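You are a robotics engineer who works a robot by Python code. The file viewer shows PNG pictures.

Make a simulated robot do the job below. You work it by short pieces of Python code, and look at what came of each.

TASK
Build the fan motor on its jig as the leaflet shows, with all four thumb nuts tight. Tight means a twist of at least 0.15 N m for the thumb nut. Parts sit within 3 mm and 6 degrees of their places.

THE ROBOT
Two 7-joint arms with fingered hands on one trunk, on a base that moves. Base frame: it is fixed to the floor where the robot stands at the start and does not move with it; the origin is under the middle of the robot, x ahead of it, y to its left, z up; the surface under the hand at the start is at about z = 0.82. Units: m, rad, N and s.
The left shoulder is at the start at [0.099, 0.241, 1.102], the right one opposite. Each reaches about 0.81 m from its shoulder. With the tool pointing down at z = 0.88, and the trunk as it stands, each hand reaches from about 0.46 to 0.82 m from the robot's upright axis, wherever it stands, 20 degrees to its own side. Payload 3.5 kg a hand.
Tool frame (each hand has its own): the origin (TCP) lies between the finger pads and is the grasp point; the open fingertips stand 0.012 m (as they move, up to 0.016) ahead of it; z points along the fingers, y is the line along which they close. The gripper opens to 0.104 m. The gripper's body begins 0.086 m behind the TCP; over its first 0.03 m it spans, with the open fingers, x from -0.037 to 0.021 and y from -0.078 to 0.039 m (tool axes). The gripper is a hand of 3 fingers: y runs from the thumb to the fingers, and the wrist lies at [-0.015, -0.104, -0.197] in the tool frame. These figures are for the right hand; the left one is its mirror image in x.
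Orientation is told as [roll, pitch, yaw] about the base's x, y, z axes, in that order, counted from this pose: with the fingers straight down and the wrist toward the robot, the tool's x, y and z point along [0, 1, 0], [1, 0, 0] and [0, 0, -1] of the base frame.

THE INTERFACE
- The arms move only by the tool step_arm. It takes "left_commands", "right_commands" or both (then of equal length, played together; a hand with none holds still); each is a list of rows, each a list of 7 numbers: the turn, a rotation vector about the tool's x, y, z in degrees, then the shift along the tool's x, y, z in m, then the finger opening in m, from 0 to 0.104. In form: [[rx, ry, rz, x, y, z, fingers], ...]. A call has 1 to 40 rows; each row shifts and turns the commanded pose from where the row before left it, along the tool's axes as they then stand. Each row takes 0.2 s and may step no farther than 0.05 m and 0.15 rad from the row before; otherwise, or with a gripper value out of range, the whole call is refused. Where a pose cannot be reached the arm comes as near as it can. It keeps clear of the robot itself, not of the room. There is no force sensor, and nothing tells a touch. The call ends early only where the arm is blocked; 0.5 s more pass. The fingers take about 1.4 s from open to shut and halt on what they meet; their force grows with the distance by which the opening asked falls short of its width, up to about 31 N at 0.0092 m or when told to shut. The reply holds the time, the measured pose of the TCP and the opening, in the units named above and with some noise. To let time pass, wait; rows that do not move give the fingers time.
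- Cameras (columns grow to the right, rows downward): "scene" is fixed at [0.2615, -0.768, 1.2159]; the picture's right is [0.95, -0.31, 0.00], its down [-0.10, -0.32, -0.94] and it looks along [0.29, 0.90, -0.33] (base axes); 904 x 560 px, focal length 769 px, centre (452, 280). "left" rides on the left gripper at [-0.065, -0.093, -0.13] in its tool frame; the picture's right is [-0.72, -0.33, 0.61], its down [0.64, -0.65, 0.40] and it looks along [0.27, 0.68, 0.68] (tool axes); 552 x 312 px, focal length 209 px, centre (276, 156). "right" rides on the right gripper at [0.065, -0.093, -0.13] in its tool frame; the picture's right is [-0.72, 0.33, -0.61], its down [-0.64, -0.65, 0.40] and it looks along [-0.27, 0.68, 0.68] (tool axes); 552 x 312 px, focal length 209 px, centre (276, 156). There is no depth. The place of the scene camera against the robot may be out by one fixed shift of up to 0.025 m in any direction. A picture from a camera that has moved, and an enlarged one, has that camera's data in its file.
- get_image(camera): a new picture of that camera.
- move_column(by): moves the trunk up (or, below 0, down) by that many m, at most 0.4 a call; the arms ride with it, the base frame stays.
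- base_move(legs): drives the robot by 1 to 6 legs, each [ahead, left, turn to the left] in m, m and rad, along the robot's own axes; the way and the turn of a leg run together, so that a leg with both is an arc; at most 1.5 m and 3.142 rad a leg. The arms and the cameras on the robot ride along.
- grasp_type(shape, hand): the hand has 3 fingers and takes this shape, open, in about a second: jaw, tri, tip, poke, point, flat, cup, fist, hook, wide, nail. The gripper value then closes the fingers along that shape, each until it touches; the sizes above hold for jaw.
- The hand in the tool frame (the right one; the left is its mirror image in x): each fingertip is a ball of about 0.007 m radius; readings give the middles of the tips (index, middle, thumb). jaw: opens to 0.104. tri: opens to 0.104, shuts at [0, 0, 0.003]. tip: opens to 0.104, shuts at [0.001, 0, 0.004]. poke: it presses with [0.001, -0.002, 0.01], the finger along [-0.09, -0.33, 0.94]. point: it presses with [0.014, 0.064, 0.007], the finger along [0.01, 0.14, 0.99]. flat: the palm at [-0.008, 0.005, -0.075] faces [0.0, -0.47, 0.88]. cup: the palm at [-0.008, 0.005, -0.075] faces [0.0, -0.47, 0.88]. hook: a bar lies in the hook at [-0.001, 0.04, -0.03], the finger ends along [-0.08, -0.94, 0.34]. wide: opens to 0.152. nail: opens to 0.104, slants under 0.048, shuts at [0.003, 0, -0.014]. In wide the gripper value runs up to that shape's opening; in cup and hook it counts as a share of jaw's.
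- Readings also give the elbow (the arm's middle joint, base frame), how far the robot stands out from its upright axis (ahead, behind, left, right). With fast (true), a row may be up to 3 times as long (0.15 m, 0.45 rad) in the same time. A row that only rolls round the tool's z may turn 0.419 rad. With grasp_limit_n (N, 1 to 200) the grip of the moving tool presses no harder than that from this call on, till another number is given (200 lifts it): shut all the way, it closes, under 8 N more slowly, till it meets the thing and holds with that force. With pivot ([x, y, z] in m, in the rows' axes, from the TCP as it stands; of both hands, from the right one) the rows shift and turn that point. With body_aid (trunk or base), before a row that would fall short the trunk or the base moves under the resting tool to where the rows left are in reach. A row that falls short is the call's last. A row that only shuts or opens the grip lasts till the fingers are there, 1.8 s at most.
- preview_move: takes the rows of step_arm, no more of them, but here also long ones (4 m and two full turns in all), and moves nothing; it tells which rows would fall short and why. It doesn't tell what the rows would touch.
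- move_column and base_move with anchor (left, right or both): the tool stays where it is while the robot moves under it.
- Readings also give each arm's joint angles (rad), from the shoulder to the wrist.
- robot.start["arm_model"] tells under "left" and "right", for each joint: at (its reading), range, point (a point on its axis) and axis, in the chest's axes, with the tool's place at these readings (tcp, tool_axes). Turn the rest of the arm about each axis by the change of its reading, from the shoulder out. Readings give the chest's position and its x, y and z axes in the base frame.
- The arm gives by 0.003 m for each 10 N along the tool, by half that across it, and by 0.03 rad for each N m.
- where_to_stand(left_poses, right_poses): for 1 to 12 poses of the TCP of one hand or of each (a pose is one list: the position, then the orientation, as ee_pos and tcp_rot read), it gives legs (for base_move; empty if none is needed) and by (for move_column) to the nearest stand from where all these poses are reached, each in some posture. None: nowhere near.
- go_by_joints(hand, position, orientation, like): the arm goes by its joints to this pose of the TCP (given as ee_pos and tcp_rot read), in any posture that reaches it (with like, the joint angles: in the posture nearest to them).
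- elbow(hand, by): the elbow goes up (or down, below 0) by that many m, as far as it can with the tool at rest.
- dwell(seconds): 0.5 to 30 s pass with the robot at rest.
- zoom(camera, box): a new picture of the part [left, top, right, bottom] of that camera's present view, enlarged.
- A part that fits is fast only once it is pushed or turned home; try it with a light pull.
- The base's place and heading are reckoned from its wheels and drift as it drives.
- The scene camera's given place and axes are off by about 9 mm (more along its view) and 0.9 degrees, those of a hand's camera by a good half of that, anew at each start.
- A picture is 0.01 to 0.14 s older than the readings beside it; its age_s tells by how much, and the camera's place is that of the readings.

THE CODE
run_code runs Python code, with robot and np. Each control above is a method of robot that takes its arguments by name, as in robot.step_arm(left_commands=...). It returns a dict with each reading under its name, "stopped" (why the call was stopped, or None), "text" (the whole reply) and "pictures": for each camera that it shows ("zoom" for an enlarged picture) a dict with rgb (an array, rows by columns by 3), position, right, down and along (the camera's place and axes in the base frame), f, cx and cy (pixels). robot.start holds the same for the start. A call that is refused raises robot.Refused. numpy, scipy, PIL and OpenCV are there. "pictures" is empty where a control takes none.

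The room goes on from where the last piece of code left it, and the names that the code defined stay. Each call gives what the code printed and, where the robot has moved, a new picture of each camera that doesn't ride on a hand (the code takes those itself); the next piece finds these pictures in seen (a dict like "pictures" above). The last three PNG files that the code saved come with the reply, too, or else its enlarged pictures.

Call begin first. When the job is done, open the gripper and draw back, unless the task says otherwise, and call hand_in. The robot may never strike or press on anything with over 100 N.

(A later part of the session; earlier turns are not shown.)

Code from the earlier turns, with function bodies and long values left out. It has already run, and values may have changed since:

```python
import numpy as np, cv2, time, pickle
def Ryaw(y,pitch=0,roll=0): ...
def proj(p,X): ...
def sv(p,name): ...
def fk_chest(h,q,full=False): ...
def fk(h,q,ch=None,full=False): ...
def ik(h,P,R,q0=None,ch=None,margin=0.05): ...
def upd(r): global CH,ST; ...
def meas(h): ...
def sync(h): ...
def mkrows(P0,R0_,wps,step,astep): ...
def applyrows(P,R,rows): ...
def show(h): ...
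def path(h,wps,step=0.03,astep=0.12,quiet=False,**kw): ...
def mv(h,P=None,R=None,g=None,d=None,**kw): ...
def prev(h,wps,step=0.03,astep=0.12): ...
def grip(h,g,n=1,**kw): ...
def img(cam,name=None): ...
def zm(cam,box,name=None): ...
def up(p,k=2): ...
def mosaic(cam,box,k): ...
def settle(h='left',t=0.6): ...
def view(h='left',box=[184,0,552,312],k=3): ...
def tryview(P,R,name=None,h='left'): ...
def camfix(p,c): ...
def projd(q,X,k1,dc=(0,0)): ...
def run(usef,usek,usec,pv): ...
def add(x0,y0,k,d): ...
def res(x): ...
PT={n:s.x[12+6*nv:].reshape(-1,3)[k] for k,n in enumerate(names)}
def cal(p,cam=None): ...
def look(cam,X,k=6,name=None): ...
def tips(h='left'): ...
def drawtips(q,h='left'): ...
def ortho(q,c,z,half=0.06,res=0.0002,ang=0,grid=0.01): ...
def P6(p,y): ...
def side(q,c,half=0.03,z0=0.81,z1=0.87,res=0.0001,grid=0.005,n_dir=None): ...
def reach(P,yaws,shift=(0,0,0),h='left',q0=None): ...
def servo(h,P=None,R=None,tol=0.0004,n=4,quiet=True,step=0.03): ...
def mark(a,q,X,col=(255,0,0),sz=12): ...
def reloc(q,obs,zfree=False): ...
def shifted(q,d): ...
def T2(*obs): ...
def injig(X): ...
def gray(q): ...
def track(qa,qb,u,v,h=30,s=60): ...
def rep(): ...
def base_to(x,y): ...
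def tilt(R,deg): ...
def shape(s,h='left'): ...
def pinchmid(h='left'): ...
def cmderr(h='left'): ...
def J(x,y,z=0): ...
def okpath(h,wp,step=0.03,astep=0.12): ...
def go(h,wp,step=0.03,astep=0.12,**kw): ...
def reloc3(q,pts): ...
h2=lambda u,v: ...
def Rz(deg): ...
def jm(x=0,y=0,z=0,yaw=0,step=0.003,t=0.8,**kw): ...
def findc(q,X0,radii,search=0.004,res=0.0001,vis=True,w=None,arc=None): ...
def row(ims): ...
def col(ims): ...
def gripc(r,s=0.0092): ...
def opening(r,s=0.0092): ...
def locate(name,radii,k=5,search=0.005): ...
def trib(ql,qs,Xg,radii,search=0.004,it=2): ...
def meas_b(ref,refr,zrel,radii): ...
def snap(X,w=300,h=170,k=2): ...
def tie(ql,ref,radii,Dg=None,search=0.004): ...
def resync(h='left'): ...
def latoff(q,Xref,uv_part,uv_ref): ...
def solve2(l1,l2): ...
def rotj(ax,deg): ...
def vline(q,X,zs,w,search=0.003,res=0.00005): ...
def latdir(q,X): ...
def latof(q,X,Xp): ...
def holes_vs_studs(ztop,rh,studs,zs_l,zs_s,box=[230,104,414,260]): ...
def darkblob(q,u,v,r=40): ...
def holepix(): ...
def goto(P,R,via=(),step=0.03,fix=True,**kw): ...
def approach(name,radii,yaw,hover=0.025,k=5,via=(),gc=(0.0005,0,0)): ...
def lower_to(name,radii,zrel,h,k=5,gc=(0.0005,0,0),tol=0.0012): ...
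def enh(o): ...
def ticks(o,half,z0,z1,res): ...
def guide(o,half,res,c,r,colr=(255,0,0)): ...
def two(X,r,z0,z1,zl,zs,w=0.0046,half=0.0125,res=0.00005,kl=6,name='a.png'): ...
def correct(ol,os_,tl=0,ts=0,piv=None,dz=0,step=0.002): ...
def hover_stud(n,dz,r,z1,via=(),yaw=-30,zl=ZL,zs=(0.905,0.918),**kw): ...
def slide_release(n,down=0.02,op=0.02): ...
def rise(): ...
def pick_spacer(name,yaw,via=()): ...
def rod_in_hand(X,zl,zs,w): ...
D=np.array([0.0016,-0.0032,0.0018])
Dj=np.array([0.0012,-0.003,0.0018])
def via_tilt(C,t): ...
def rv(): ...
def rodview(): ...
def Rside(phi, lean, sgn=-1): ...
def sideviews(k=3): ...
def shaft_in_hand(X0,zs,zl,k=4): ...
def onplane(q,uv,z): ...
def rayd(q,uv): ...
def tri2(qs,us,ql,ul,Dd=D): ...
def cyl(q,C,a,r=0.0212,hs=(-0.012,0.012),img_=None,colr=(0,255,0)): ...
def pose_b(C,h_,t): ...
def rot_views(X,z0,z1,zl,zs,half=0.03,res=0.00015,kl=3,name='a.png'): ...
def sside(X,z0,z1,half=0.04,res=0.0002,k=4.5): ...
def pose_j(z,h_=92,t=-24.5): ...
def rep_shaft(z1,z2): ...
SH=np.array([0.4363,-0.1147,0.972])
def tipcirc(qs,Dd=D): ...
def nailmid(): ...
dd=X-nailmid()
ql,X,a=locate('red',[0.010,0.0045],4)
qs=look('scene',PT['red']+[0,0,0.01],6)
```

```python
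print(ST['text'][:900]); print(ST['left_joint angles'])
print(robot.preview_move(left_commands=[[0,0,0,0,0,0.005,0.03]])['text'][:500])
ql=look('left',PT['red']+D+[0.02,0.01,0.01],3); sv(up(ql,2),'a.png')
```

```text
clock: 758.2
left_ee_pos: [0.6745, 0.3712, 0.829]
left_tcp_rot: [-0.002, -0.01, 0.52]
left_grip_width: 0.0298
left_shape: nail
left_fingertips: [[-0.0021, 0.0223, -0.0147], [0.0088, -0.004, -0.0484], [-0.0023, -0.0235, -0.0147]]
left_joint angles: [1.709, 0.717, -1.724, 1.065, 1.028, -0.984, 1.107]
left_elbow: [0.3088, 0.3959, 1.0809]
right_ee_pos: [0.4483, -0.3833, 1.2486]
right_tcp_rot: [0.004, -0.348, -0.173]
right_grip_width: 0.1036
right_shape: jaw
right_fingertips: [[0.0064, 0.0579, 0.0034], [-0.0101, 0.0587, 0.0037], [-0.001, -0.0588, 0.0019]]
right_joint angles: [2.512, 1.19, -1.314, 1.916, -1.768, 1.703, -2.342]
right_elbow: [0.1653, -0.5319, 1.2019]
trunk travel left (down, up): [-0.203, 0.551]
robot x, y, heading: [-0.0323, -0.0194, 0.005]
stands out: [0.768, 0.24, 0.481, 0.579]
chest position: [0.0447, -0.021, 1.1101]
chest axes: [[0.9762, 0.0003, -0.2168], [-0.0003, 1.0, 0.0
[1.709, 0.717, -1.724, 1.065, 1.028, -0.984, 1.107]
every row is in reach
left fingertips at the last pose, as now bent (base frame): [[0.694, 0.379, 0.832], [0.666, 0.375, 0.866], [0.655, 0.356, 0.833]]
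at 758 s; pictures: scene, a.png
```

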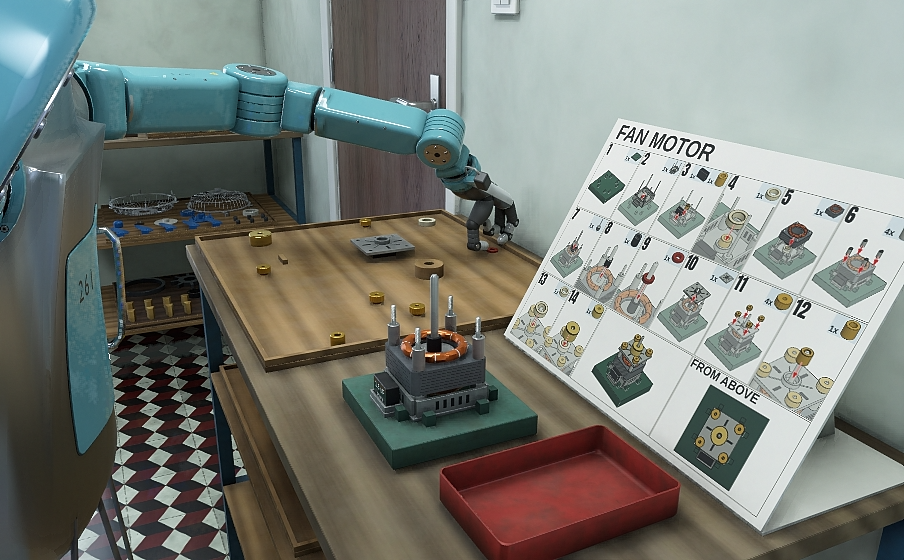

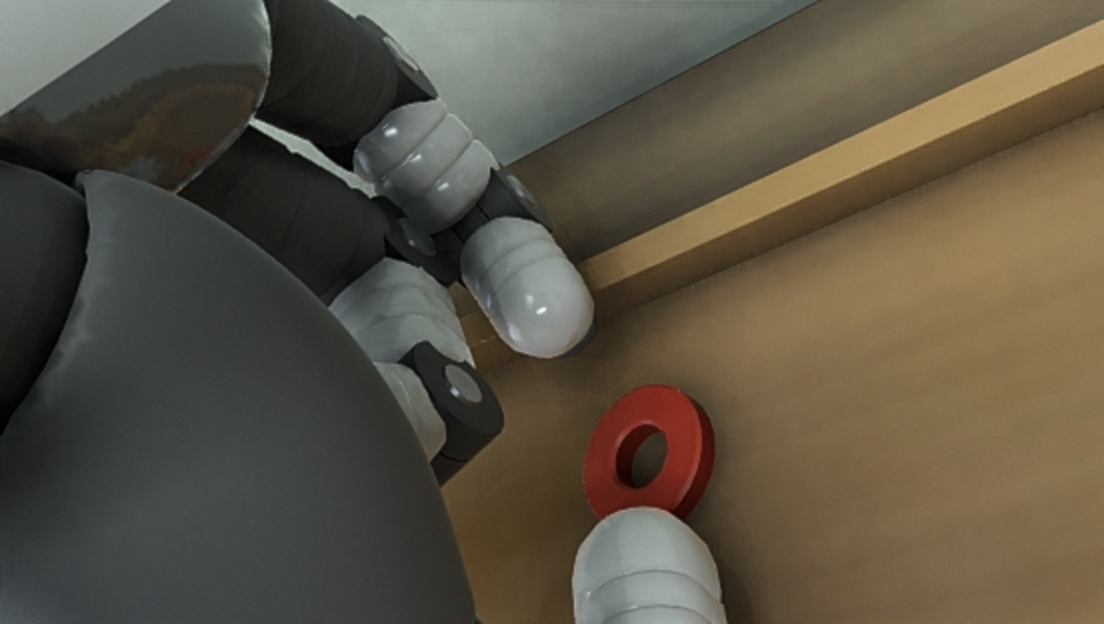

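```python
P,R=meas('left')
for uv,z in (((600,318),0.8268),((1100,108),0.8268),((596,290),0.8335),((580,262),0.8335)):
    Xr=onplane(ql,np.array(uv)/2,z+D[2]); print(np.round(Xr-D,4),'tool',np.round(R.T@(Xr-P)*1000,1))
z=[]
for i in range(3):
    mv('left',d=[0,0,0.003],step=0.003); settle(t=0.5); print(ST['left_fingertips'],ST['chest position'])
    qs=look('scene',PT['red']+[0,0,0.01],6); z.append(qs['rgb'][130:400,280:620])
sv(row(z),'b.png')
```

```text
[0.6992 0.384  0.8268] tool [-4.7 27.6  0.7]
[0.7093 0.3081 0.8268] tool [-75.7  -1.4   0.5]
[0.6998 0.3791 0.8335] tool [-9.3 25.8 -6. ]
[0.7053 0.3829 0.8335] tool [-8.7 32.4 -6. ]
l p [0.6741 0.3709 0.8294] rpy [ 0.1 -0.4 29.8] w 0.0297 err mm [ 2.  -2.7  6.9] deg [ 0.25 -0.32 -0.21] t 758.6
[[-0.0021, 0.0223, -0.0147], [0.0088, -0.0036, -0.0475], [-0.0023, -0.0235, -0.0147]] [0.0451, -0.0208, 1.11]
l p [0.6734 0.37   0.8283] rpy [ 0.2  0.1 29.7] w 0.0296 err mm [ 1.3 -3.6  2.8] deg [ 0.12  0.14 -0.32] t 759.6
[[-0.0021, 0.0223, -0.0147], [0.0088, -0.0036, -0.0475], [-0.0023, -0.0235, -0.0147]] [0.045, -0.0212, 1.1099]
l p [0.6729 0.3703 0.8317] rpy [ 0.2  0.1 29.7] w 0.0296 err mm [ 0.8 -3.3  3.2] deg [ 0.12  0.14 -0.32] t 760.7
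[[-0.0021, 0.0223, -0.0147], [0.0088, -0.0036, -0.0475], [-0.0023, -0.0235, -0.0147]] [0.045, -0.0212, 1.1099]
at 761 s; pictures: scene, b.png
```

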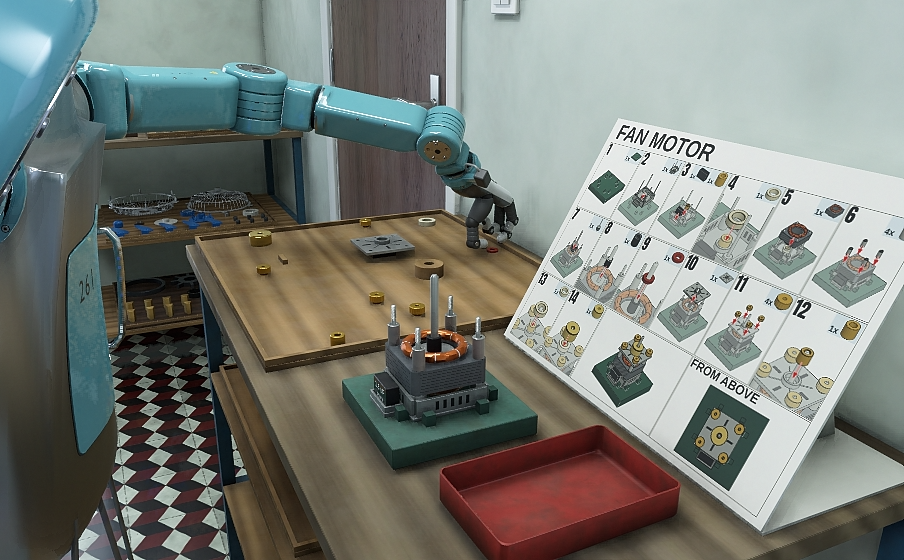

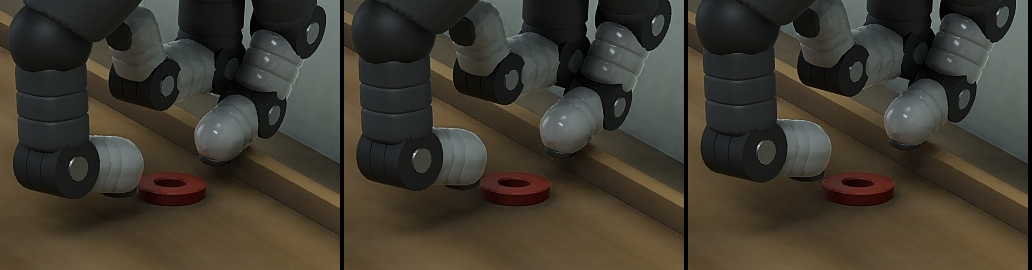

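```python
ql=look('left',PT['red']+D+[0.02,0.01,0.01],3); sv(up(ql,2),'a.png')
mv('left',d=[0,0,0.02],step=0.008)
q=ST['left_joint angles']
for y in (55,65,75,85):
    q,e=ik('left',PT['red']+D+[0,0,-0.006],Ryaw(y),q0=q); c=PT['red']+Ryaw(y)@np.array([-0.065,-0.093,-0.13]); print(y,round(e,4),np.round(q,2),'cam',np.round(c,3))
    print(okpath('left',[(PT['red']+D+[0,0,0.02],y),(PT['red']+D+[0,0,-0.006],y)])[0])
```

```text
l p [0.674  0.3687 0.8529] rpy [ 0.1  0.1 29.7] w 0.0296 err mm [ 1.9 -4.9  4.4] deg [ 0.02  0.08 -0.32] t 762.1
55 0.0 [ 1.7   0.54 -1.73  0.87  0.99 -1.24  1.47] cam [0.674 0.258 0.96 ]
True
65 0.0 [ 1.69  0.45 -1.72  0.72  1.   -1.32  1.56] cam [0.694 0.259 0.96 ]
True
75 0.0 [ 1.68  0.3  -1.71  0.45  1.02 -1.36  1.58] cam [0.713 0.265 0.96 ]
True
85 0.0083 [ 1.66  0.17 -1.71  0.2   1.04 -1.38  1.62] cam [0.731 0.273 0.96 ]
NO: left hand would fall short: row 8, 9 (row 8: the arm is stretched; short by 0.001 m and 0.087 rad; the last pose is in reach with the trunk moved by -0.15 m; with body_aid the robot looks for a place from which the rows are in reach)
False
at 762 s; pictures: scene, a.png
```

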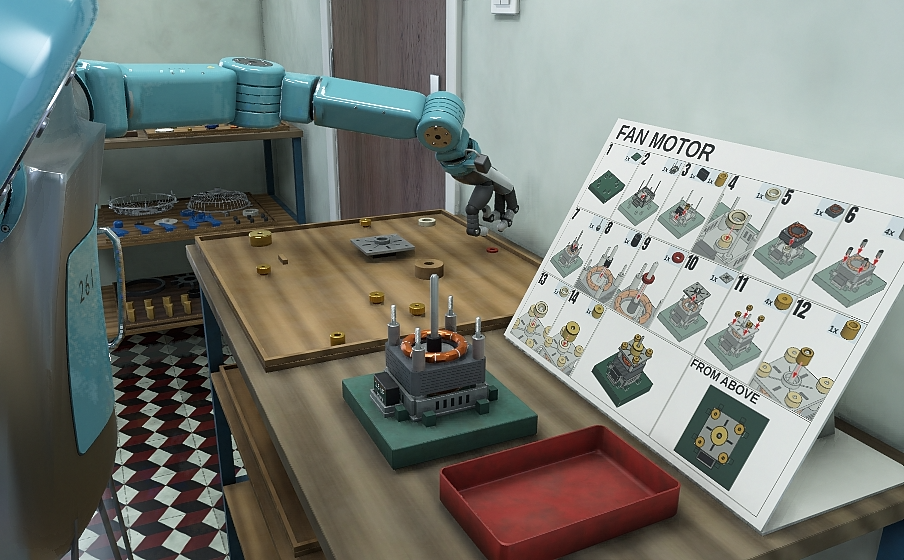

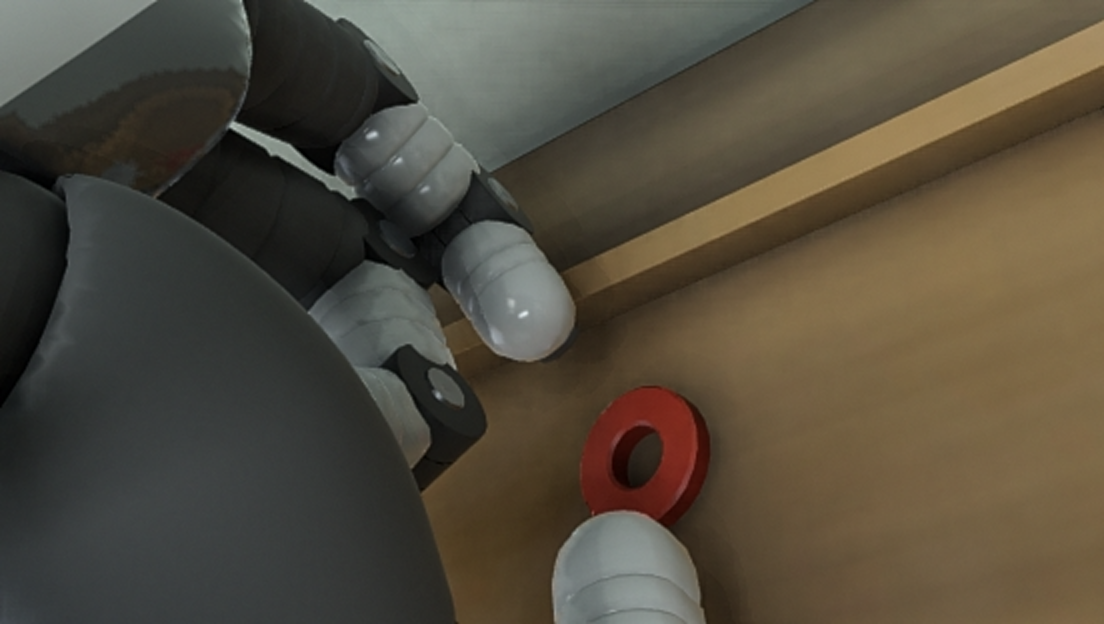

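```python
R68=Ryaw(68); gcn=np.array([-0.0023,-0.0006,0])
goto(PT['red']+D+[0.001,0,0.015]-R68@gcn,R68,step=0.01,fix=False)
ql,X,a=locate('red',[0.010,0.0045],4); dd=X-nailmid(); print(dd*1000,(X-PT['red'])*1000)
mv('left',d=[dd[0],dd[1],0],quiet=True,step=0.004); mv('left',d=[0,0,0.829-meas('left')[0][2]],step=0.005); settle()
ql,X,a=locate('red',[0.010,0.0045],4); print('washer-mid mm',(X-nailmid())*1000,ST['left_fingertips'])
sv(row([drawtips(ql),a]),'a.png'); qs=look('scene',PT['red']+[0,0,0.01],6); sv(up(dict(rgb=tipcirc(qs)[130:400,230:680]),2),'b.png')
```

```text
l p [0.6752 0.3697 0.845 ] rpy [ 0.  -0.5 67.9] w 0.0296 err mm [ 0.1  0.3 -1.4] deg [ 0.42 -0.17 -0.1 ] t 764.3
[ -0.7833   0.2054 -28.3028] [ 1.8 -2.8  1.8]
l p [0.6749 0.3724 0.8303] rpy [ 0.  -0.5 67.9] w 0.0296 err mm [0.6 2.8 0. ] deg [ 0.42 -0.17 -0.1 ] t 765.8
washer-mid mm [ -0.1833  -2.1946 -13.6028] [[-0.0021, 0.0223, -0.0147], [0.0088, -0.0036, -0.0475], [-0.0023, -0.0235, -0.0147]]
at 766 s; pictures: scene, a.png, b.png
```

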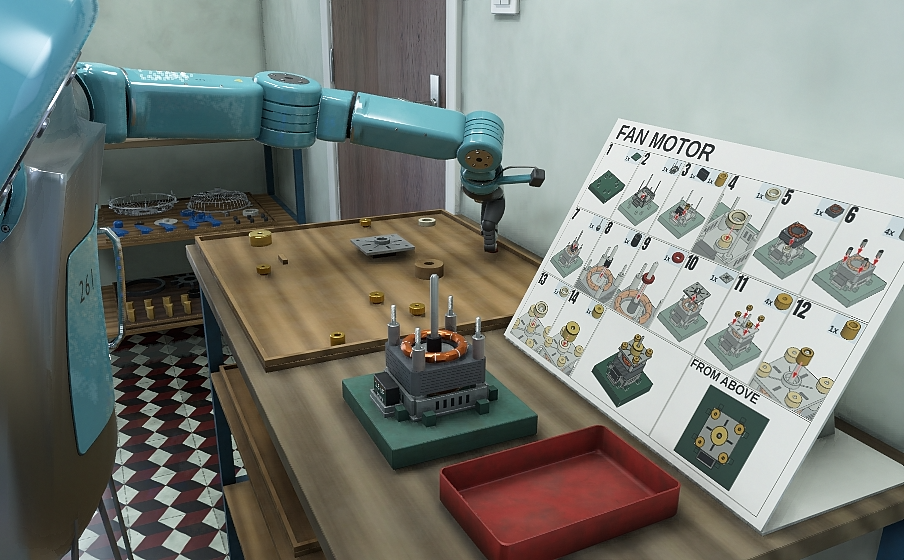

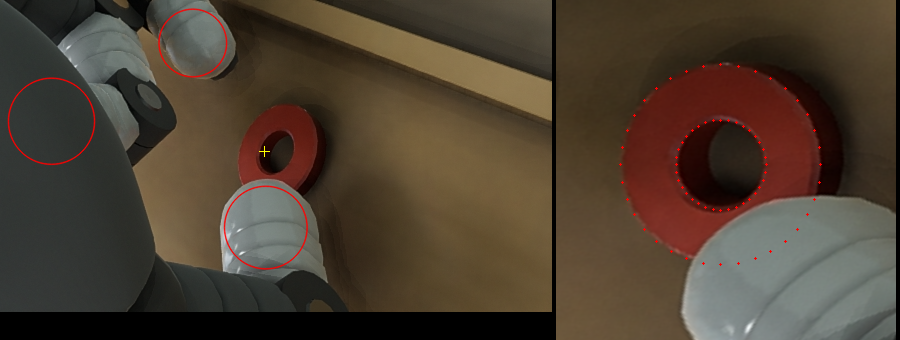

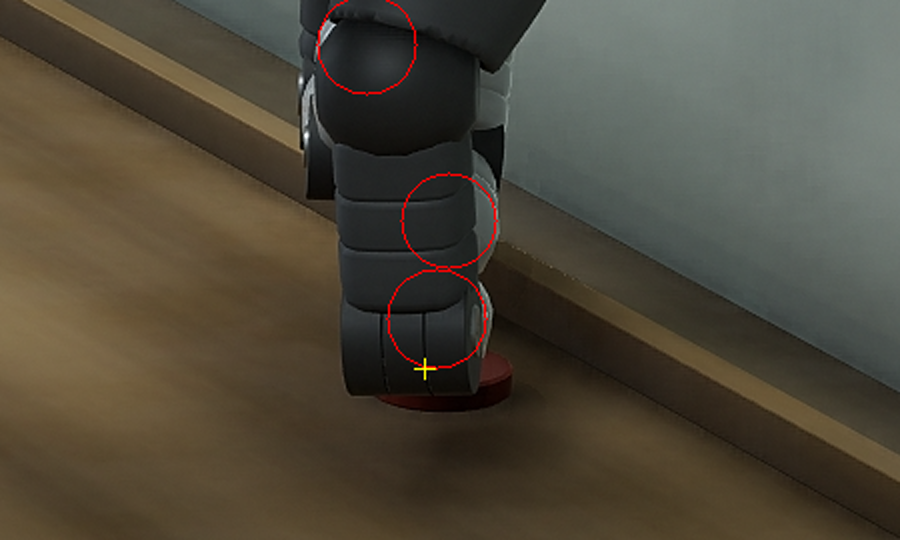

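```python
mv('left',d=[-0.0004,-0.002,-0.003],step=0.002); settle(t=0.5)
z=[]
for i in range(3):
    mv('left',d=[0,0,-0.002],step=0.002); settle(t=0.5); print(ST['left_fingertips'])
    qs=look('scene',PT['red']+[0,0,0.01],6); z.append(qs['rgb'][180:400,340:560])
ql,X,a=locate('red',[0.010,0.0045],4); print('washer-mid mm',(X-nailmid())*1000)
sv(row([drawtips(ql),a]),'a.png'); sv(up(dict(rgb=row(z)),2),'b.png')
```

```text
l p [0.6727 0.3702 0.8265] rpy [ 0.  -0.5 67.9] w 0.0296 err mm [-1.2  2.6 -0.8] deg [ 0.42 -0.17 -0.1 ] t 767.0
l p [0.6724 0.3697 0.8253] rpy [ 0.  -0.5 67.9] w 0.0296 err mm [-1.5  2.1  0. ] deg [ 0.42 -0.17 -0.1 ] t 767.9
[[-0.0021, 0.0223, -0.0147], [0.0088, -0.0036, -0.0475], [-0.0023, -0.0235, -0.0147]]
l p [0.6741 0.3693 0.8229] rpy [ 0.  -0.5 67.9] w 0.0296 err mm [ 0.2  1.7 -0.4] deg [ 0.42 -0.17 -0.1 ] t 769.1
[[-0.0021, 0.0223, -0.0147], [0.0088, -0.0036, -0.0475], [-0.0023, -0.0235, -0.0147]]
l p [0.6735 0.3697 0.8223] rpy [ 0.  -0.5 67.9] w 0.0295 err mm [-0.4  2.1  1. ] deg [ 0.42 -0.17 -0.1 ] t 770.0
[[-0.0021, 0.0223, -0.0147], [0.0088, -0.0036, -0.0475], [-0.0023, -0.0235, -0.0147]]
washer-mid mm [ 1.944   0.8943 -5.6072]
at 770 s; pictures: scene, a.png, b.png
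```

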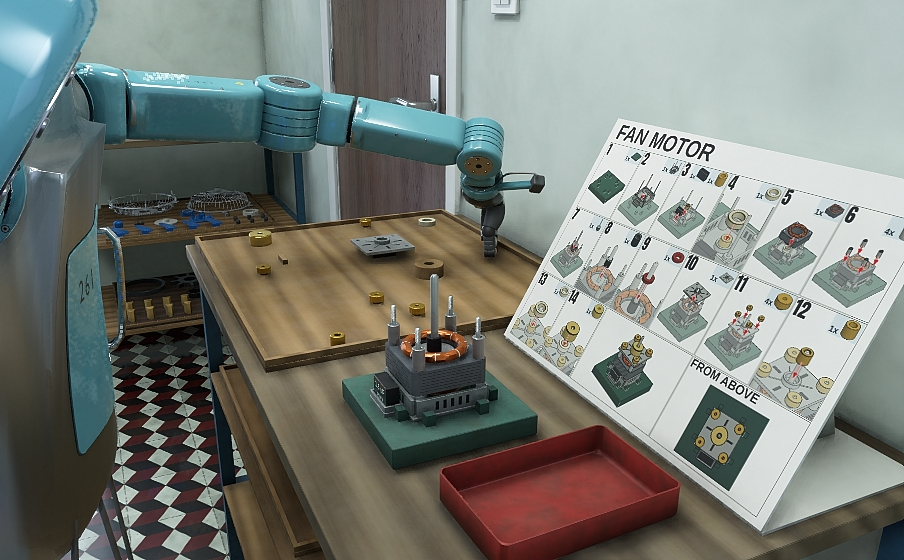

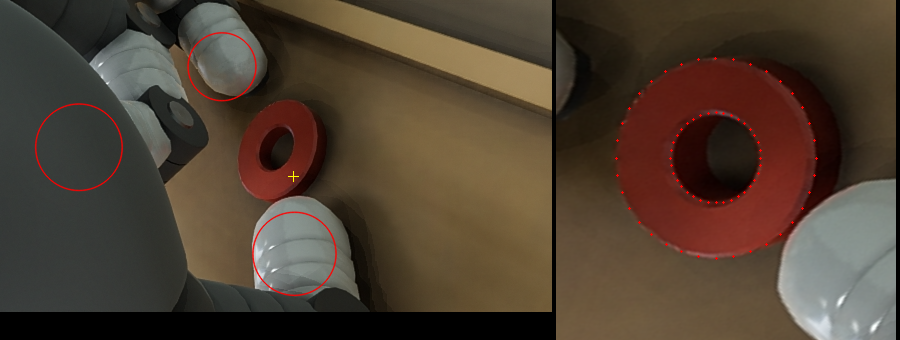

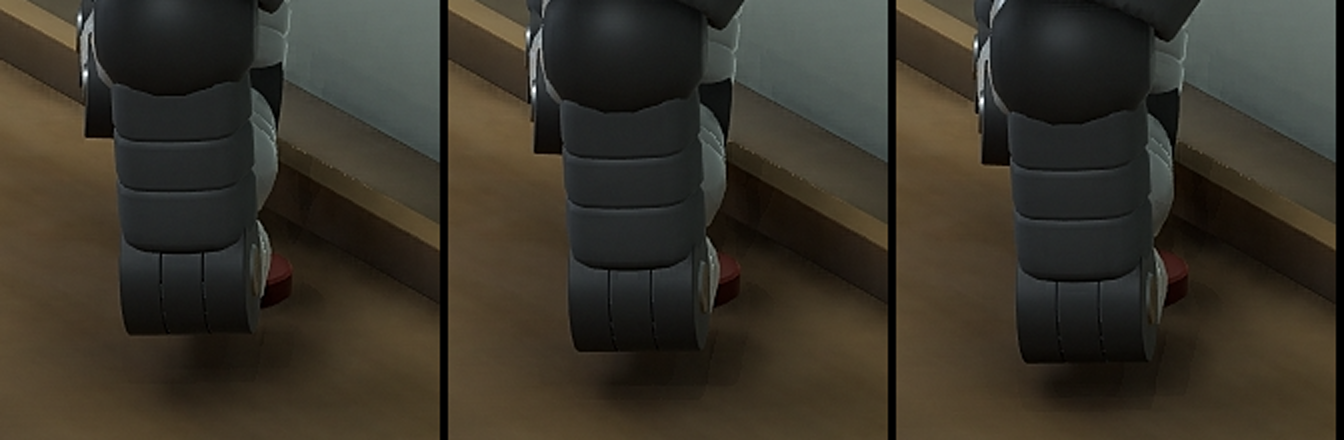

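```python
mv('left',d=[0.0013,0.0002,0.0005],step=0.002,quiet=True); mv('left',d=[0,0,-0.002],step=0.002); settle(t=0.5)
ql0=look('left',PT['red']+D,4)
grip('left',0.0,grasp_limit_n=5); settle(t=0.5); print(ST['left_fingertips'],ST['left_grip_width'])
ql1=look('left',PT['red']+D,4)
mv('left',d=[0,0,0.024],step=0.008); settle(t=0.5); print(ST['left_fingertips'],ST['left_grip_width'])
ql2=look('left',nailmid()-[0,0,0.005],6)
sv(row([ql0['rgb'],ql1['rgb']]),'a.png'); sv(up(ql2,2),'b.png'); sv(snap(PT['red']+[0,0,0.018],400,280),'c.png')
```

```text
l p [0.6751 0.3683 0.8216] rpy [-0.1 -0.5 67.9] w 0.0296 err mm [-0.1  0.5  1.8] deg [ 0.38 -0.28 -0.1 ] t 771.3
[[-0.0028, 0.0139, -0.0147], [0.0085, -0.0038, -0.0481], [-0.0029, -0.0172, -0.015]] 0.0155
l p [0.6762 0.3679 0.8439] rpy [-0.2 -0.5 67.9] w 0.0137 err mm [1.  0.1 0.1] deg [ 0.34 -0.38 -0.11] t 774.1
[[-0.0022, 0.0145, -0.013], [0.0089, -0.0029, -0.0568], [-0.0024, -0.0164, -0.0157]] 0.0137
at 775 s; pictures: scene, a.png, b.png, c.png
```

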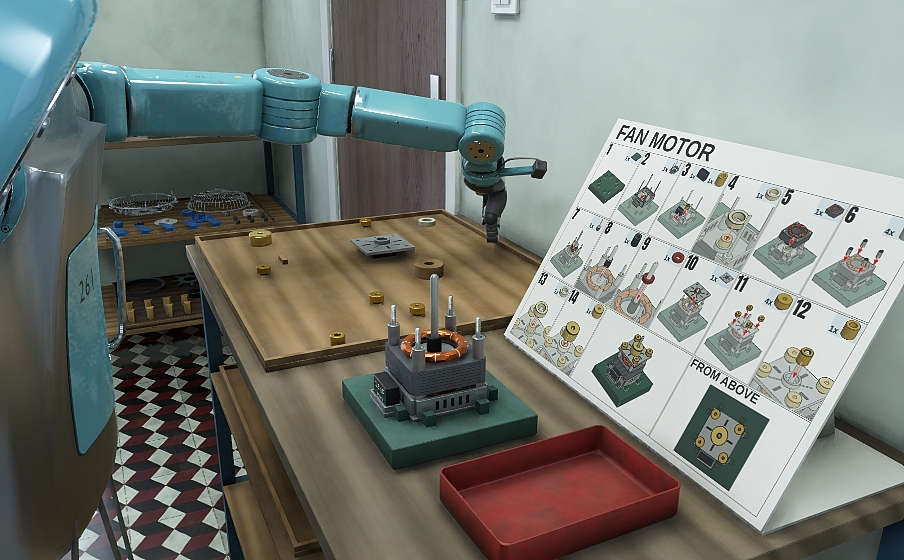

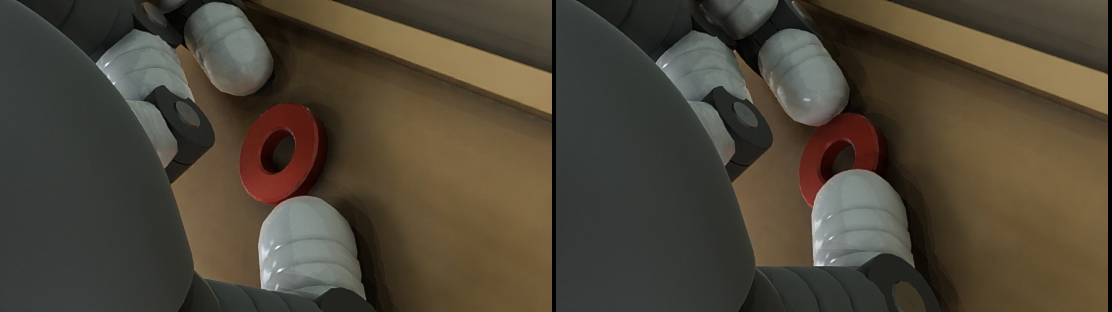

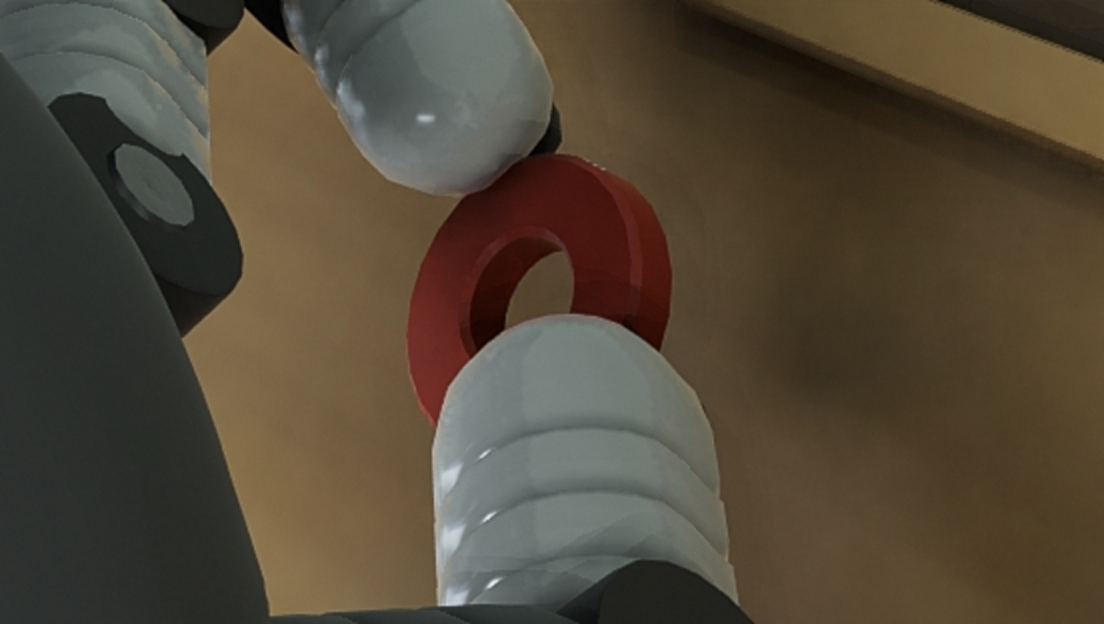

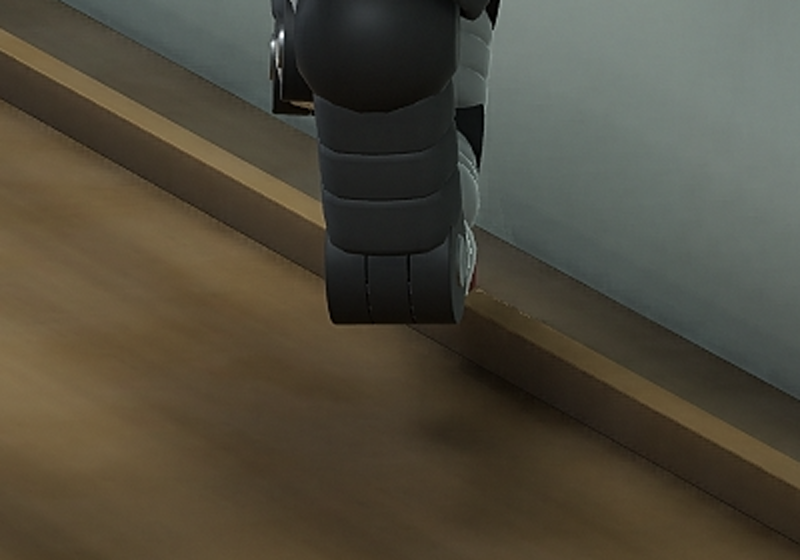

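```python
resync(); go('left',[([0.64,0.33,0.87],55),([0.52,0.17,0.875],0),([0.48,0.08,0.88],-30)],step=0.025,astep=0.13); settle(t=0.5); print(ST['left_fingertips'],ST['left_grip_width'])
ql2=look('left',nailmid()-[0,0,0.005],6); sv(up(ql2,2),'b.png'); sv(snap(nailmid()-D,300,200,3),'c.png')
```

```text
l p [0.4769 0.0796 0.8821] rpy [  0.3  -0.2 -30.3] w 0.0138 err mm [-3.1 -0.4  2.1] deg [ 0.21 -0.32 -0.25] t 778.4
[[-0.0022, 0.0145, -0.013], [0.0089, -0.0029, -0.0568], [-0.0024, -0.0164, -0.0157]] 0.0138
at 779 s; pictures: scene, b.png, c.png
```

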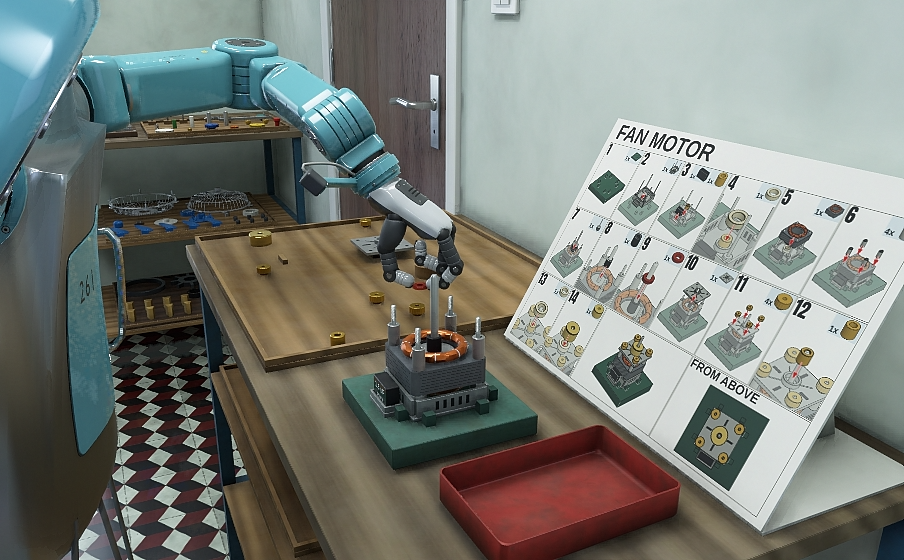

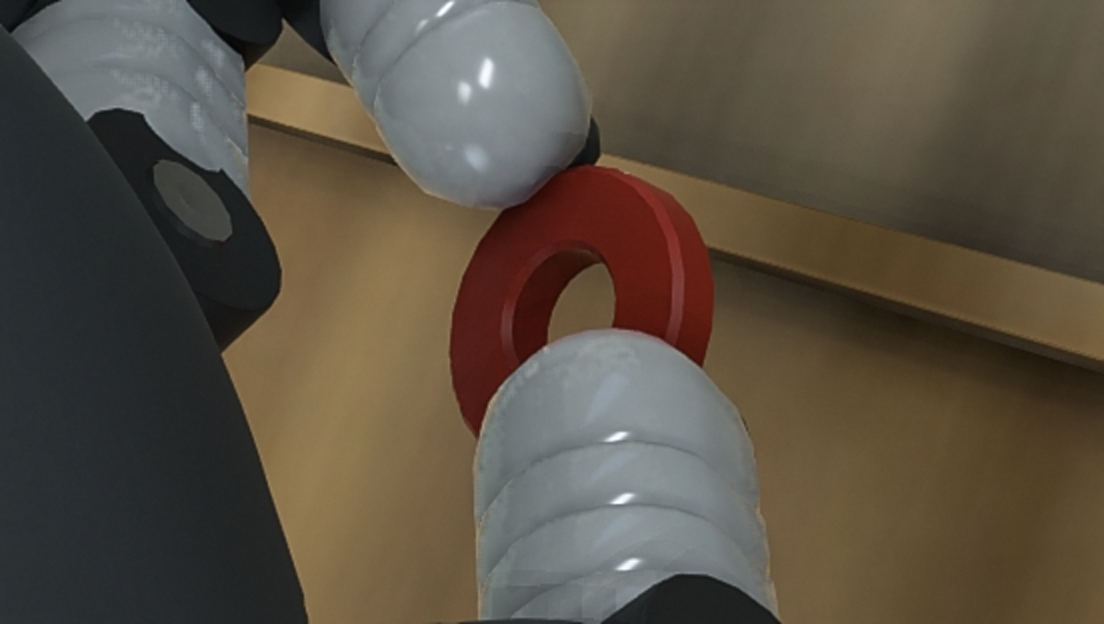

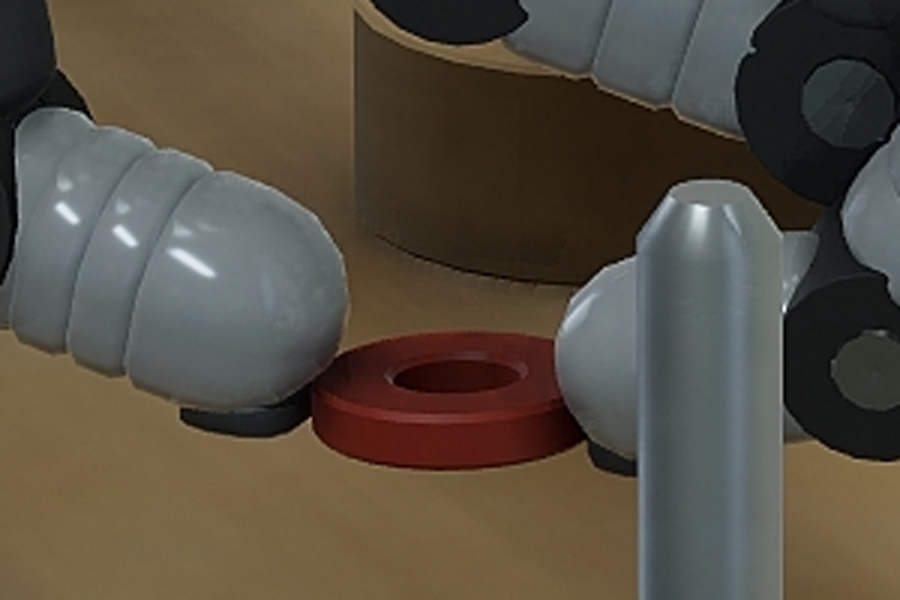

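```python
gw=np.array([-0.0023,-0.001,-0.007]); R30=Ryaw(-30)
goto(SH+Dj+[0,0,0.022]-R30@gw,-30,via=[([0.48,0.05,0.97],-30),([0.46,-0.05,1.0],-30)],step=0.025,fix=False)
goto(SH+Dj+[0,0,0.007]-R30@gw,-30,step=0.006,fix=False); print(ST['left_fingertips'])
two(SH,0.010,0.96,0.99,(0.925,0.945),(0.945,0.965),w=0.0078)
```

```text
l p [ 0.4395 -0.1153  0.9845] rpy [  0.2   0.  -30.1] w 0.0139 err mm [-0.   0.9 -4.3] deg [ 0.2  -0.11 -0.14] t 782.3
l p [ 0.44   -0.1181  0.9746] rpy [  0.2   0.  -30.1] w 0.0139 err mm [ 0.5 -1.9  0.8] deg [ 0.2  -0.11 -0.14] t 783.4
[[-0.0022, 0.0145, -0.013], [0.0089, -0.0029, -0.0568], [-0.0024, -0.0164, -0.0157]]
l rod at -1.32; s rod at -0.23; axis at px 250.0 and 754.0000000000001  mm/px 0.05
at 783 s; pictures: scene, a.png
```

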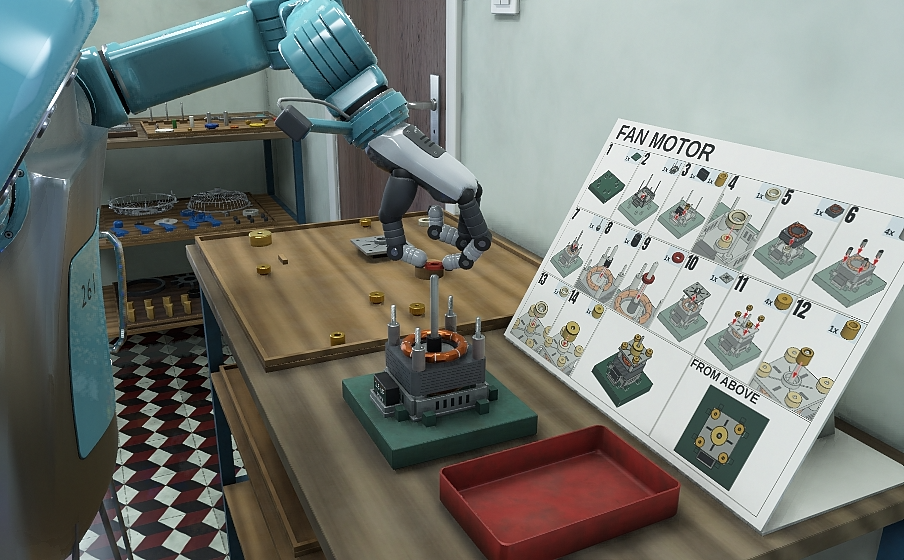

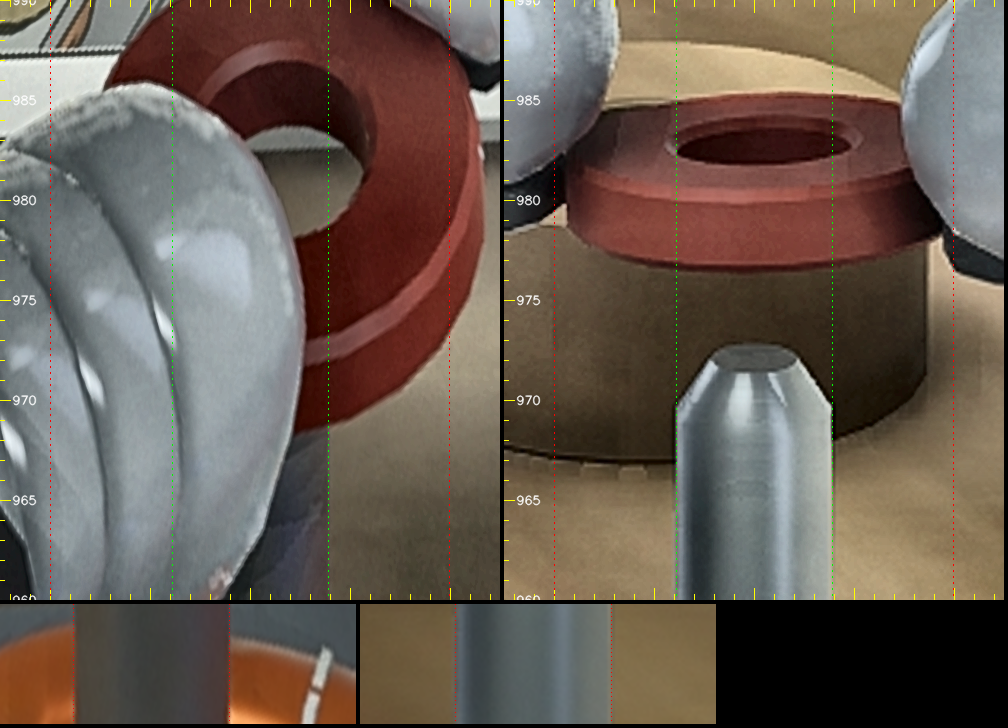

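```python
correct(1.6,0.5,-5,0,piv=-0.007,dz=-4)
two(SH,0.010,0.955,0.985,(0.92,0.94),(0.94,0.96),w=0.0078)
```

```text
move mm [ 0.11  2.23 -3.97] tilt [1.5 5.2]
l p [ 0.4403 -0.1141  0.9698] rpy [  5.3   1.5 -30. ] w 0.0139 err mm [ 0.7 -0.1 -0. ] deg [ 0.2   0.09 -0.09] t 784.4
l rod at -1.32; s rod at -0.23; axis at px 250.0 and 754.0000000000001  mm/px 0.05
at 785 s; pictures: scene, a.png
```

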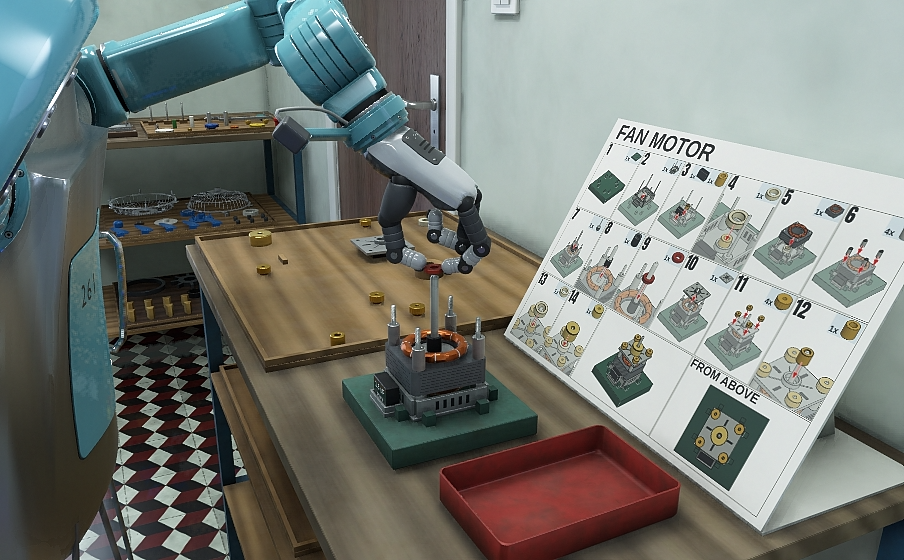

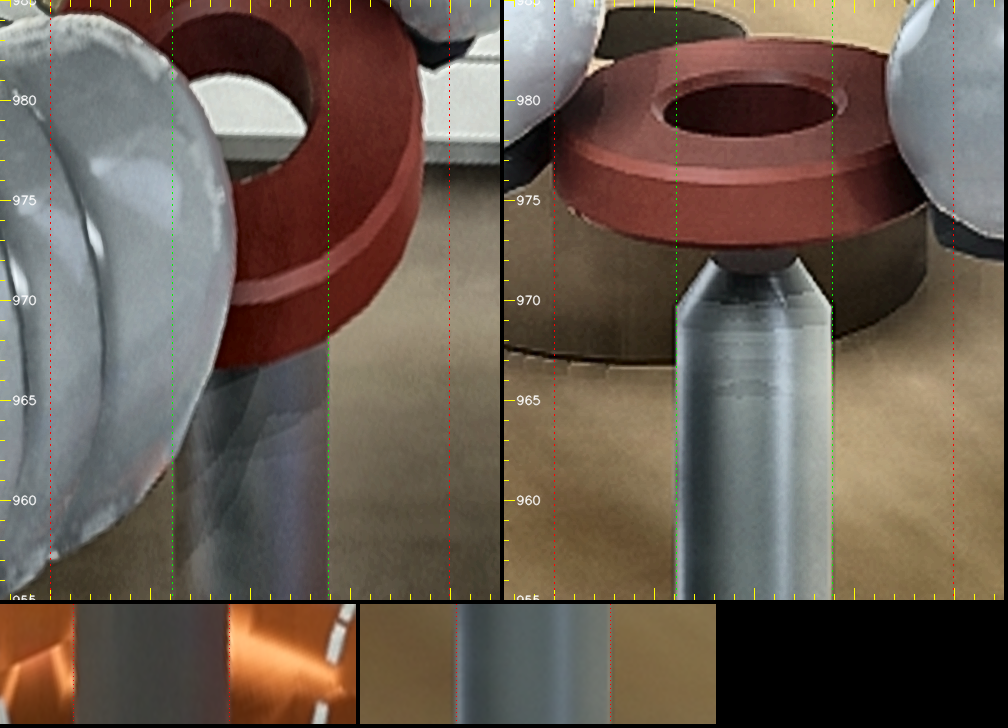

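```python
correct(-1.0,-0.1,0,0,dz=-2.5)
two(SH,0.010,0.955,0.985,(0.92,0.94),(0.94,0.96),w=0.0078)
```

```text
move mm [-0.19 -1.04 -2.5 ] tilt [ 0. -0.]
l p [ 0.4399 -0.1134  0.967 ] rpy [  5.2   1.5 -30. ] w 0.0139 err mm [ 0.5  1.6 -0.3] deg [ 0.1   0.15 -0.08] t 786.0
l rod at -0.98; s rod at -0.23; axis at px 250.0 and 754.0000000000001  mm/px 0.05
at 787 s; pictures: scene, a.png
```

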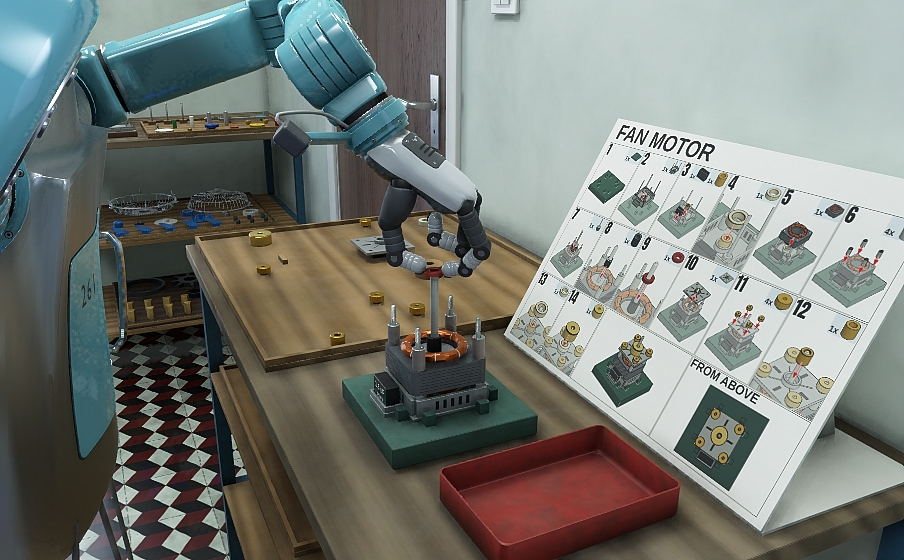

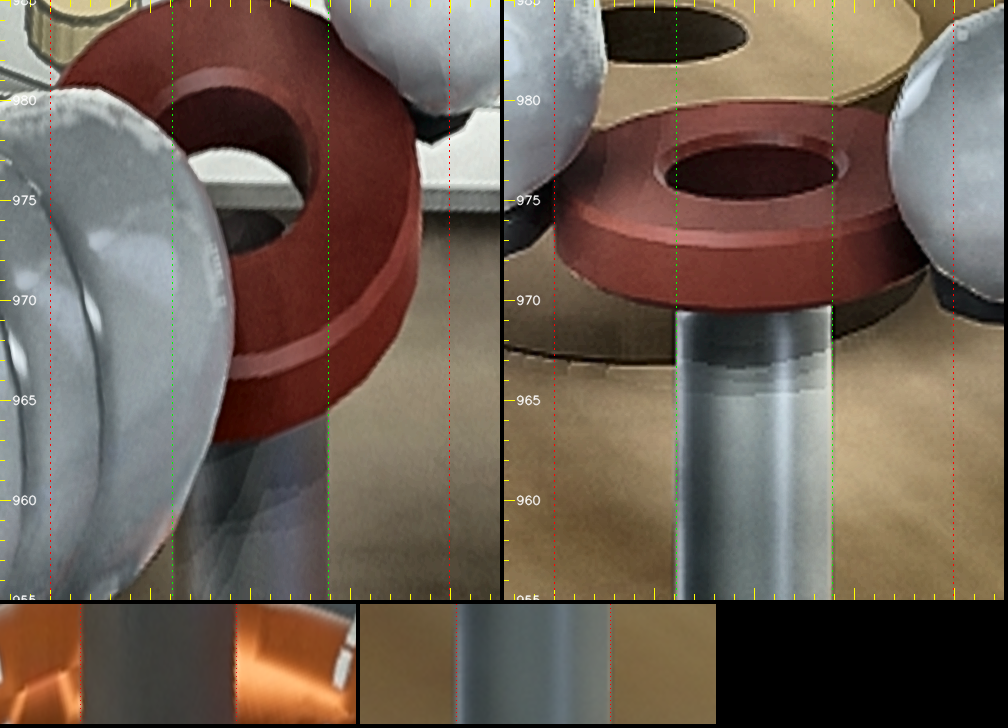

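```python
correct(-1.1,0,0,0,dz=-2.5)
two(SH,0.010,0.955,0.985,(0.92,0.94),(0.94,0.96),w=0.0078)
```

```text
move mm [-0.33 -1.16 -2.5 ] tilt [ 0. -0.]
l p [ 0.4406 -0.1156  0.9648] rpy [  5.2   1.5 -30. ] w 0.0139 err mm [ 1.5  0.6 -0. ] deg [ 0.1   0.15 -0.08] t 787.5
l rod at 0.43; s rod at 0.08; axis at px 250.0 and 754.0000000000001  mm/px 0.05
at 788 s; pictures: scene, a.png
```

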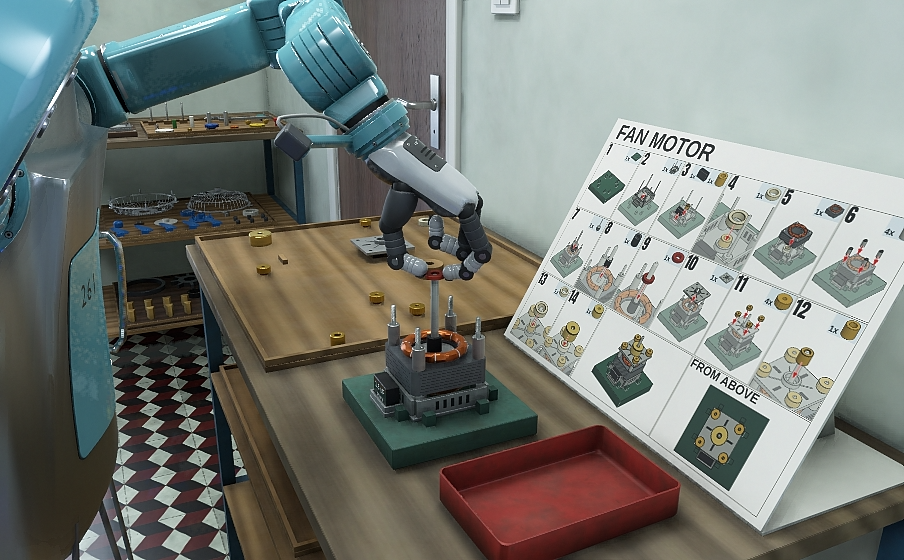

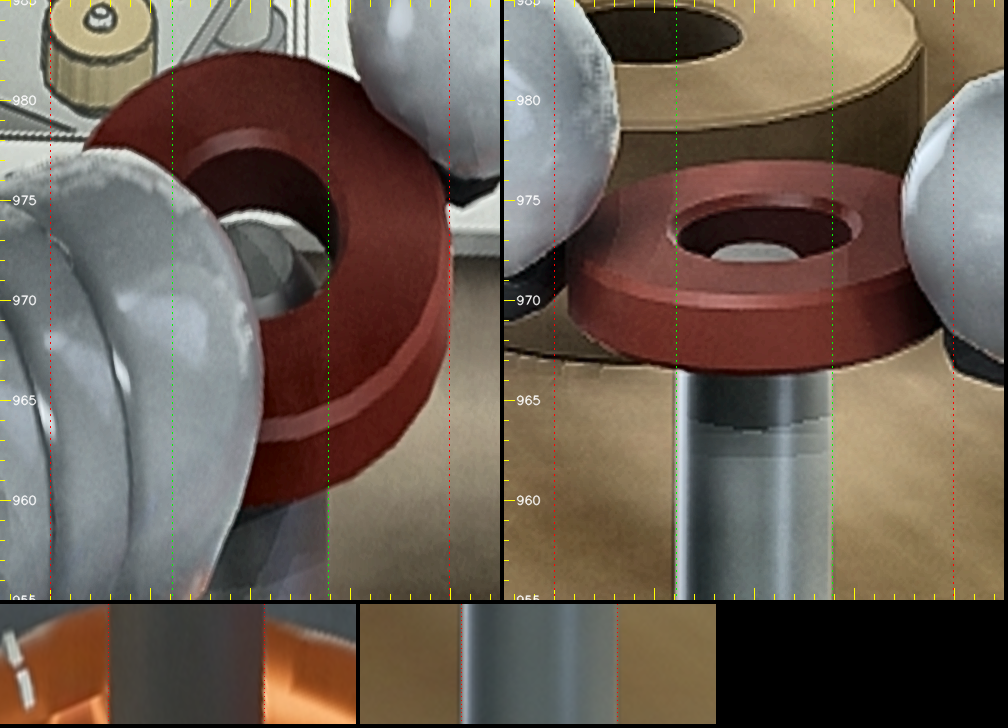

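```python
correct(0,0.4,0,0,dz=-5); ims=[snap(SH-[0,0,0.005],260,240)]
mv('left',d=[0,0,-0.009],step=0.002); settle(t=0.5); ims.append(snap(SH-[0,0,0.01],260,240))
sv(row(ims),'c.png')
```

```text
move mm [-0.44 -0.07 -5.  ] tilt [ 0. -0.]
l p [ 0.4384 -0.1155  0.9595] rpy [  5.3   1.3 -30. ] w 0.0139 err mm [-0.3  0.8 -0.3] deg [ 0.03 -0.08 -0.03] t 789.1
l p [ 0.4396 -0.1154  0.9516] rpy [  5.2   1.3 -30. ] w 0.0139 err mm [0.9 0.9 0.8] deg [-0.04  0.03 -0.02] t 791.3
at 792 s; pictures: scene, c.png
```

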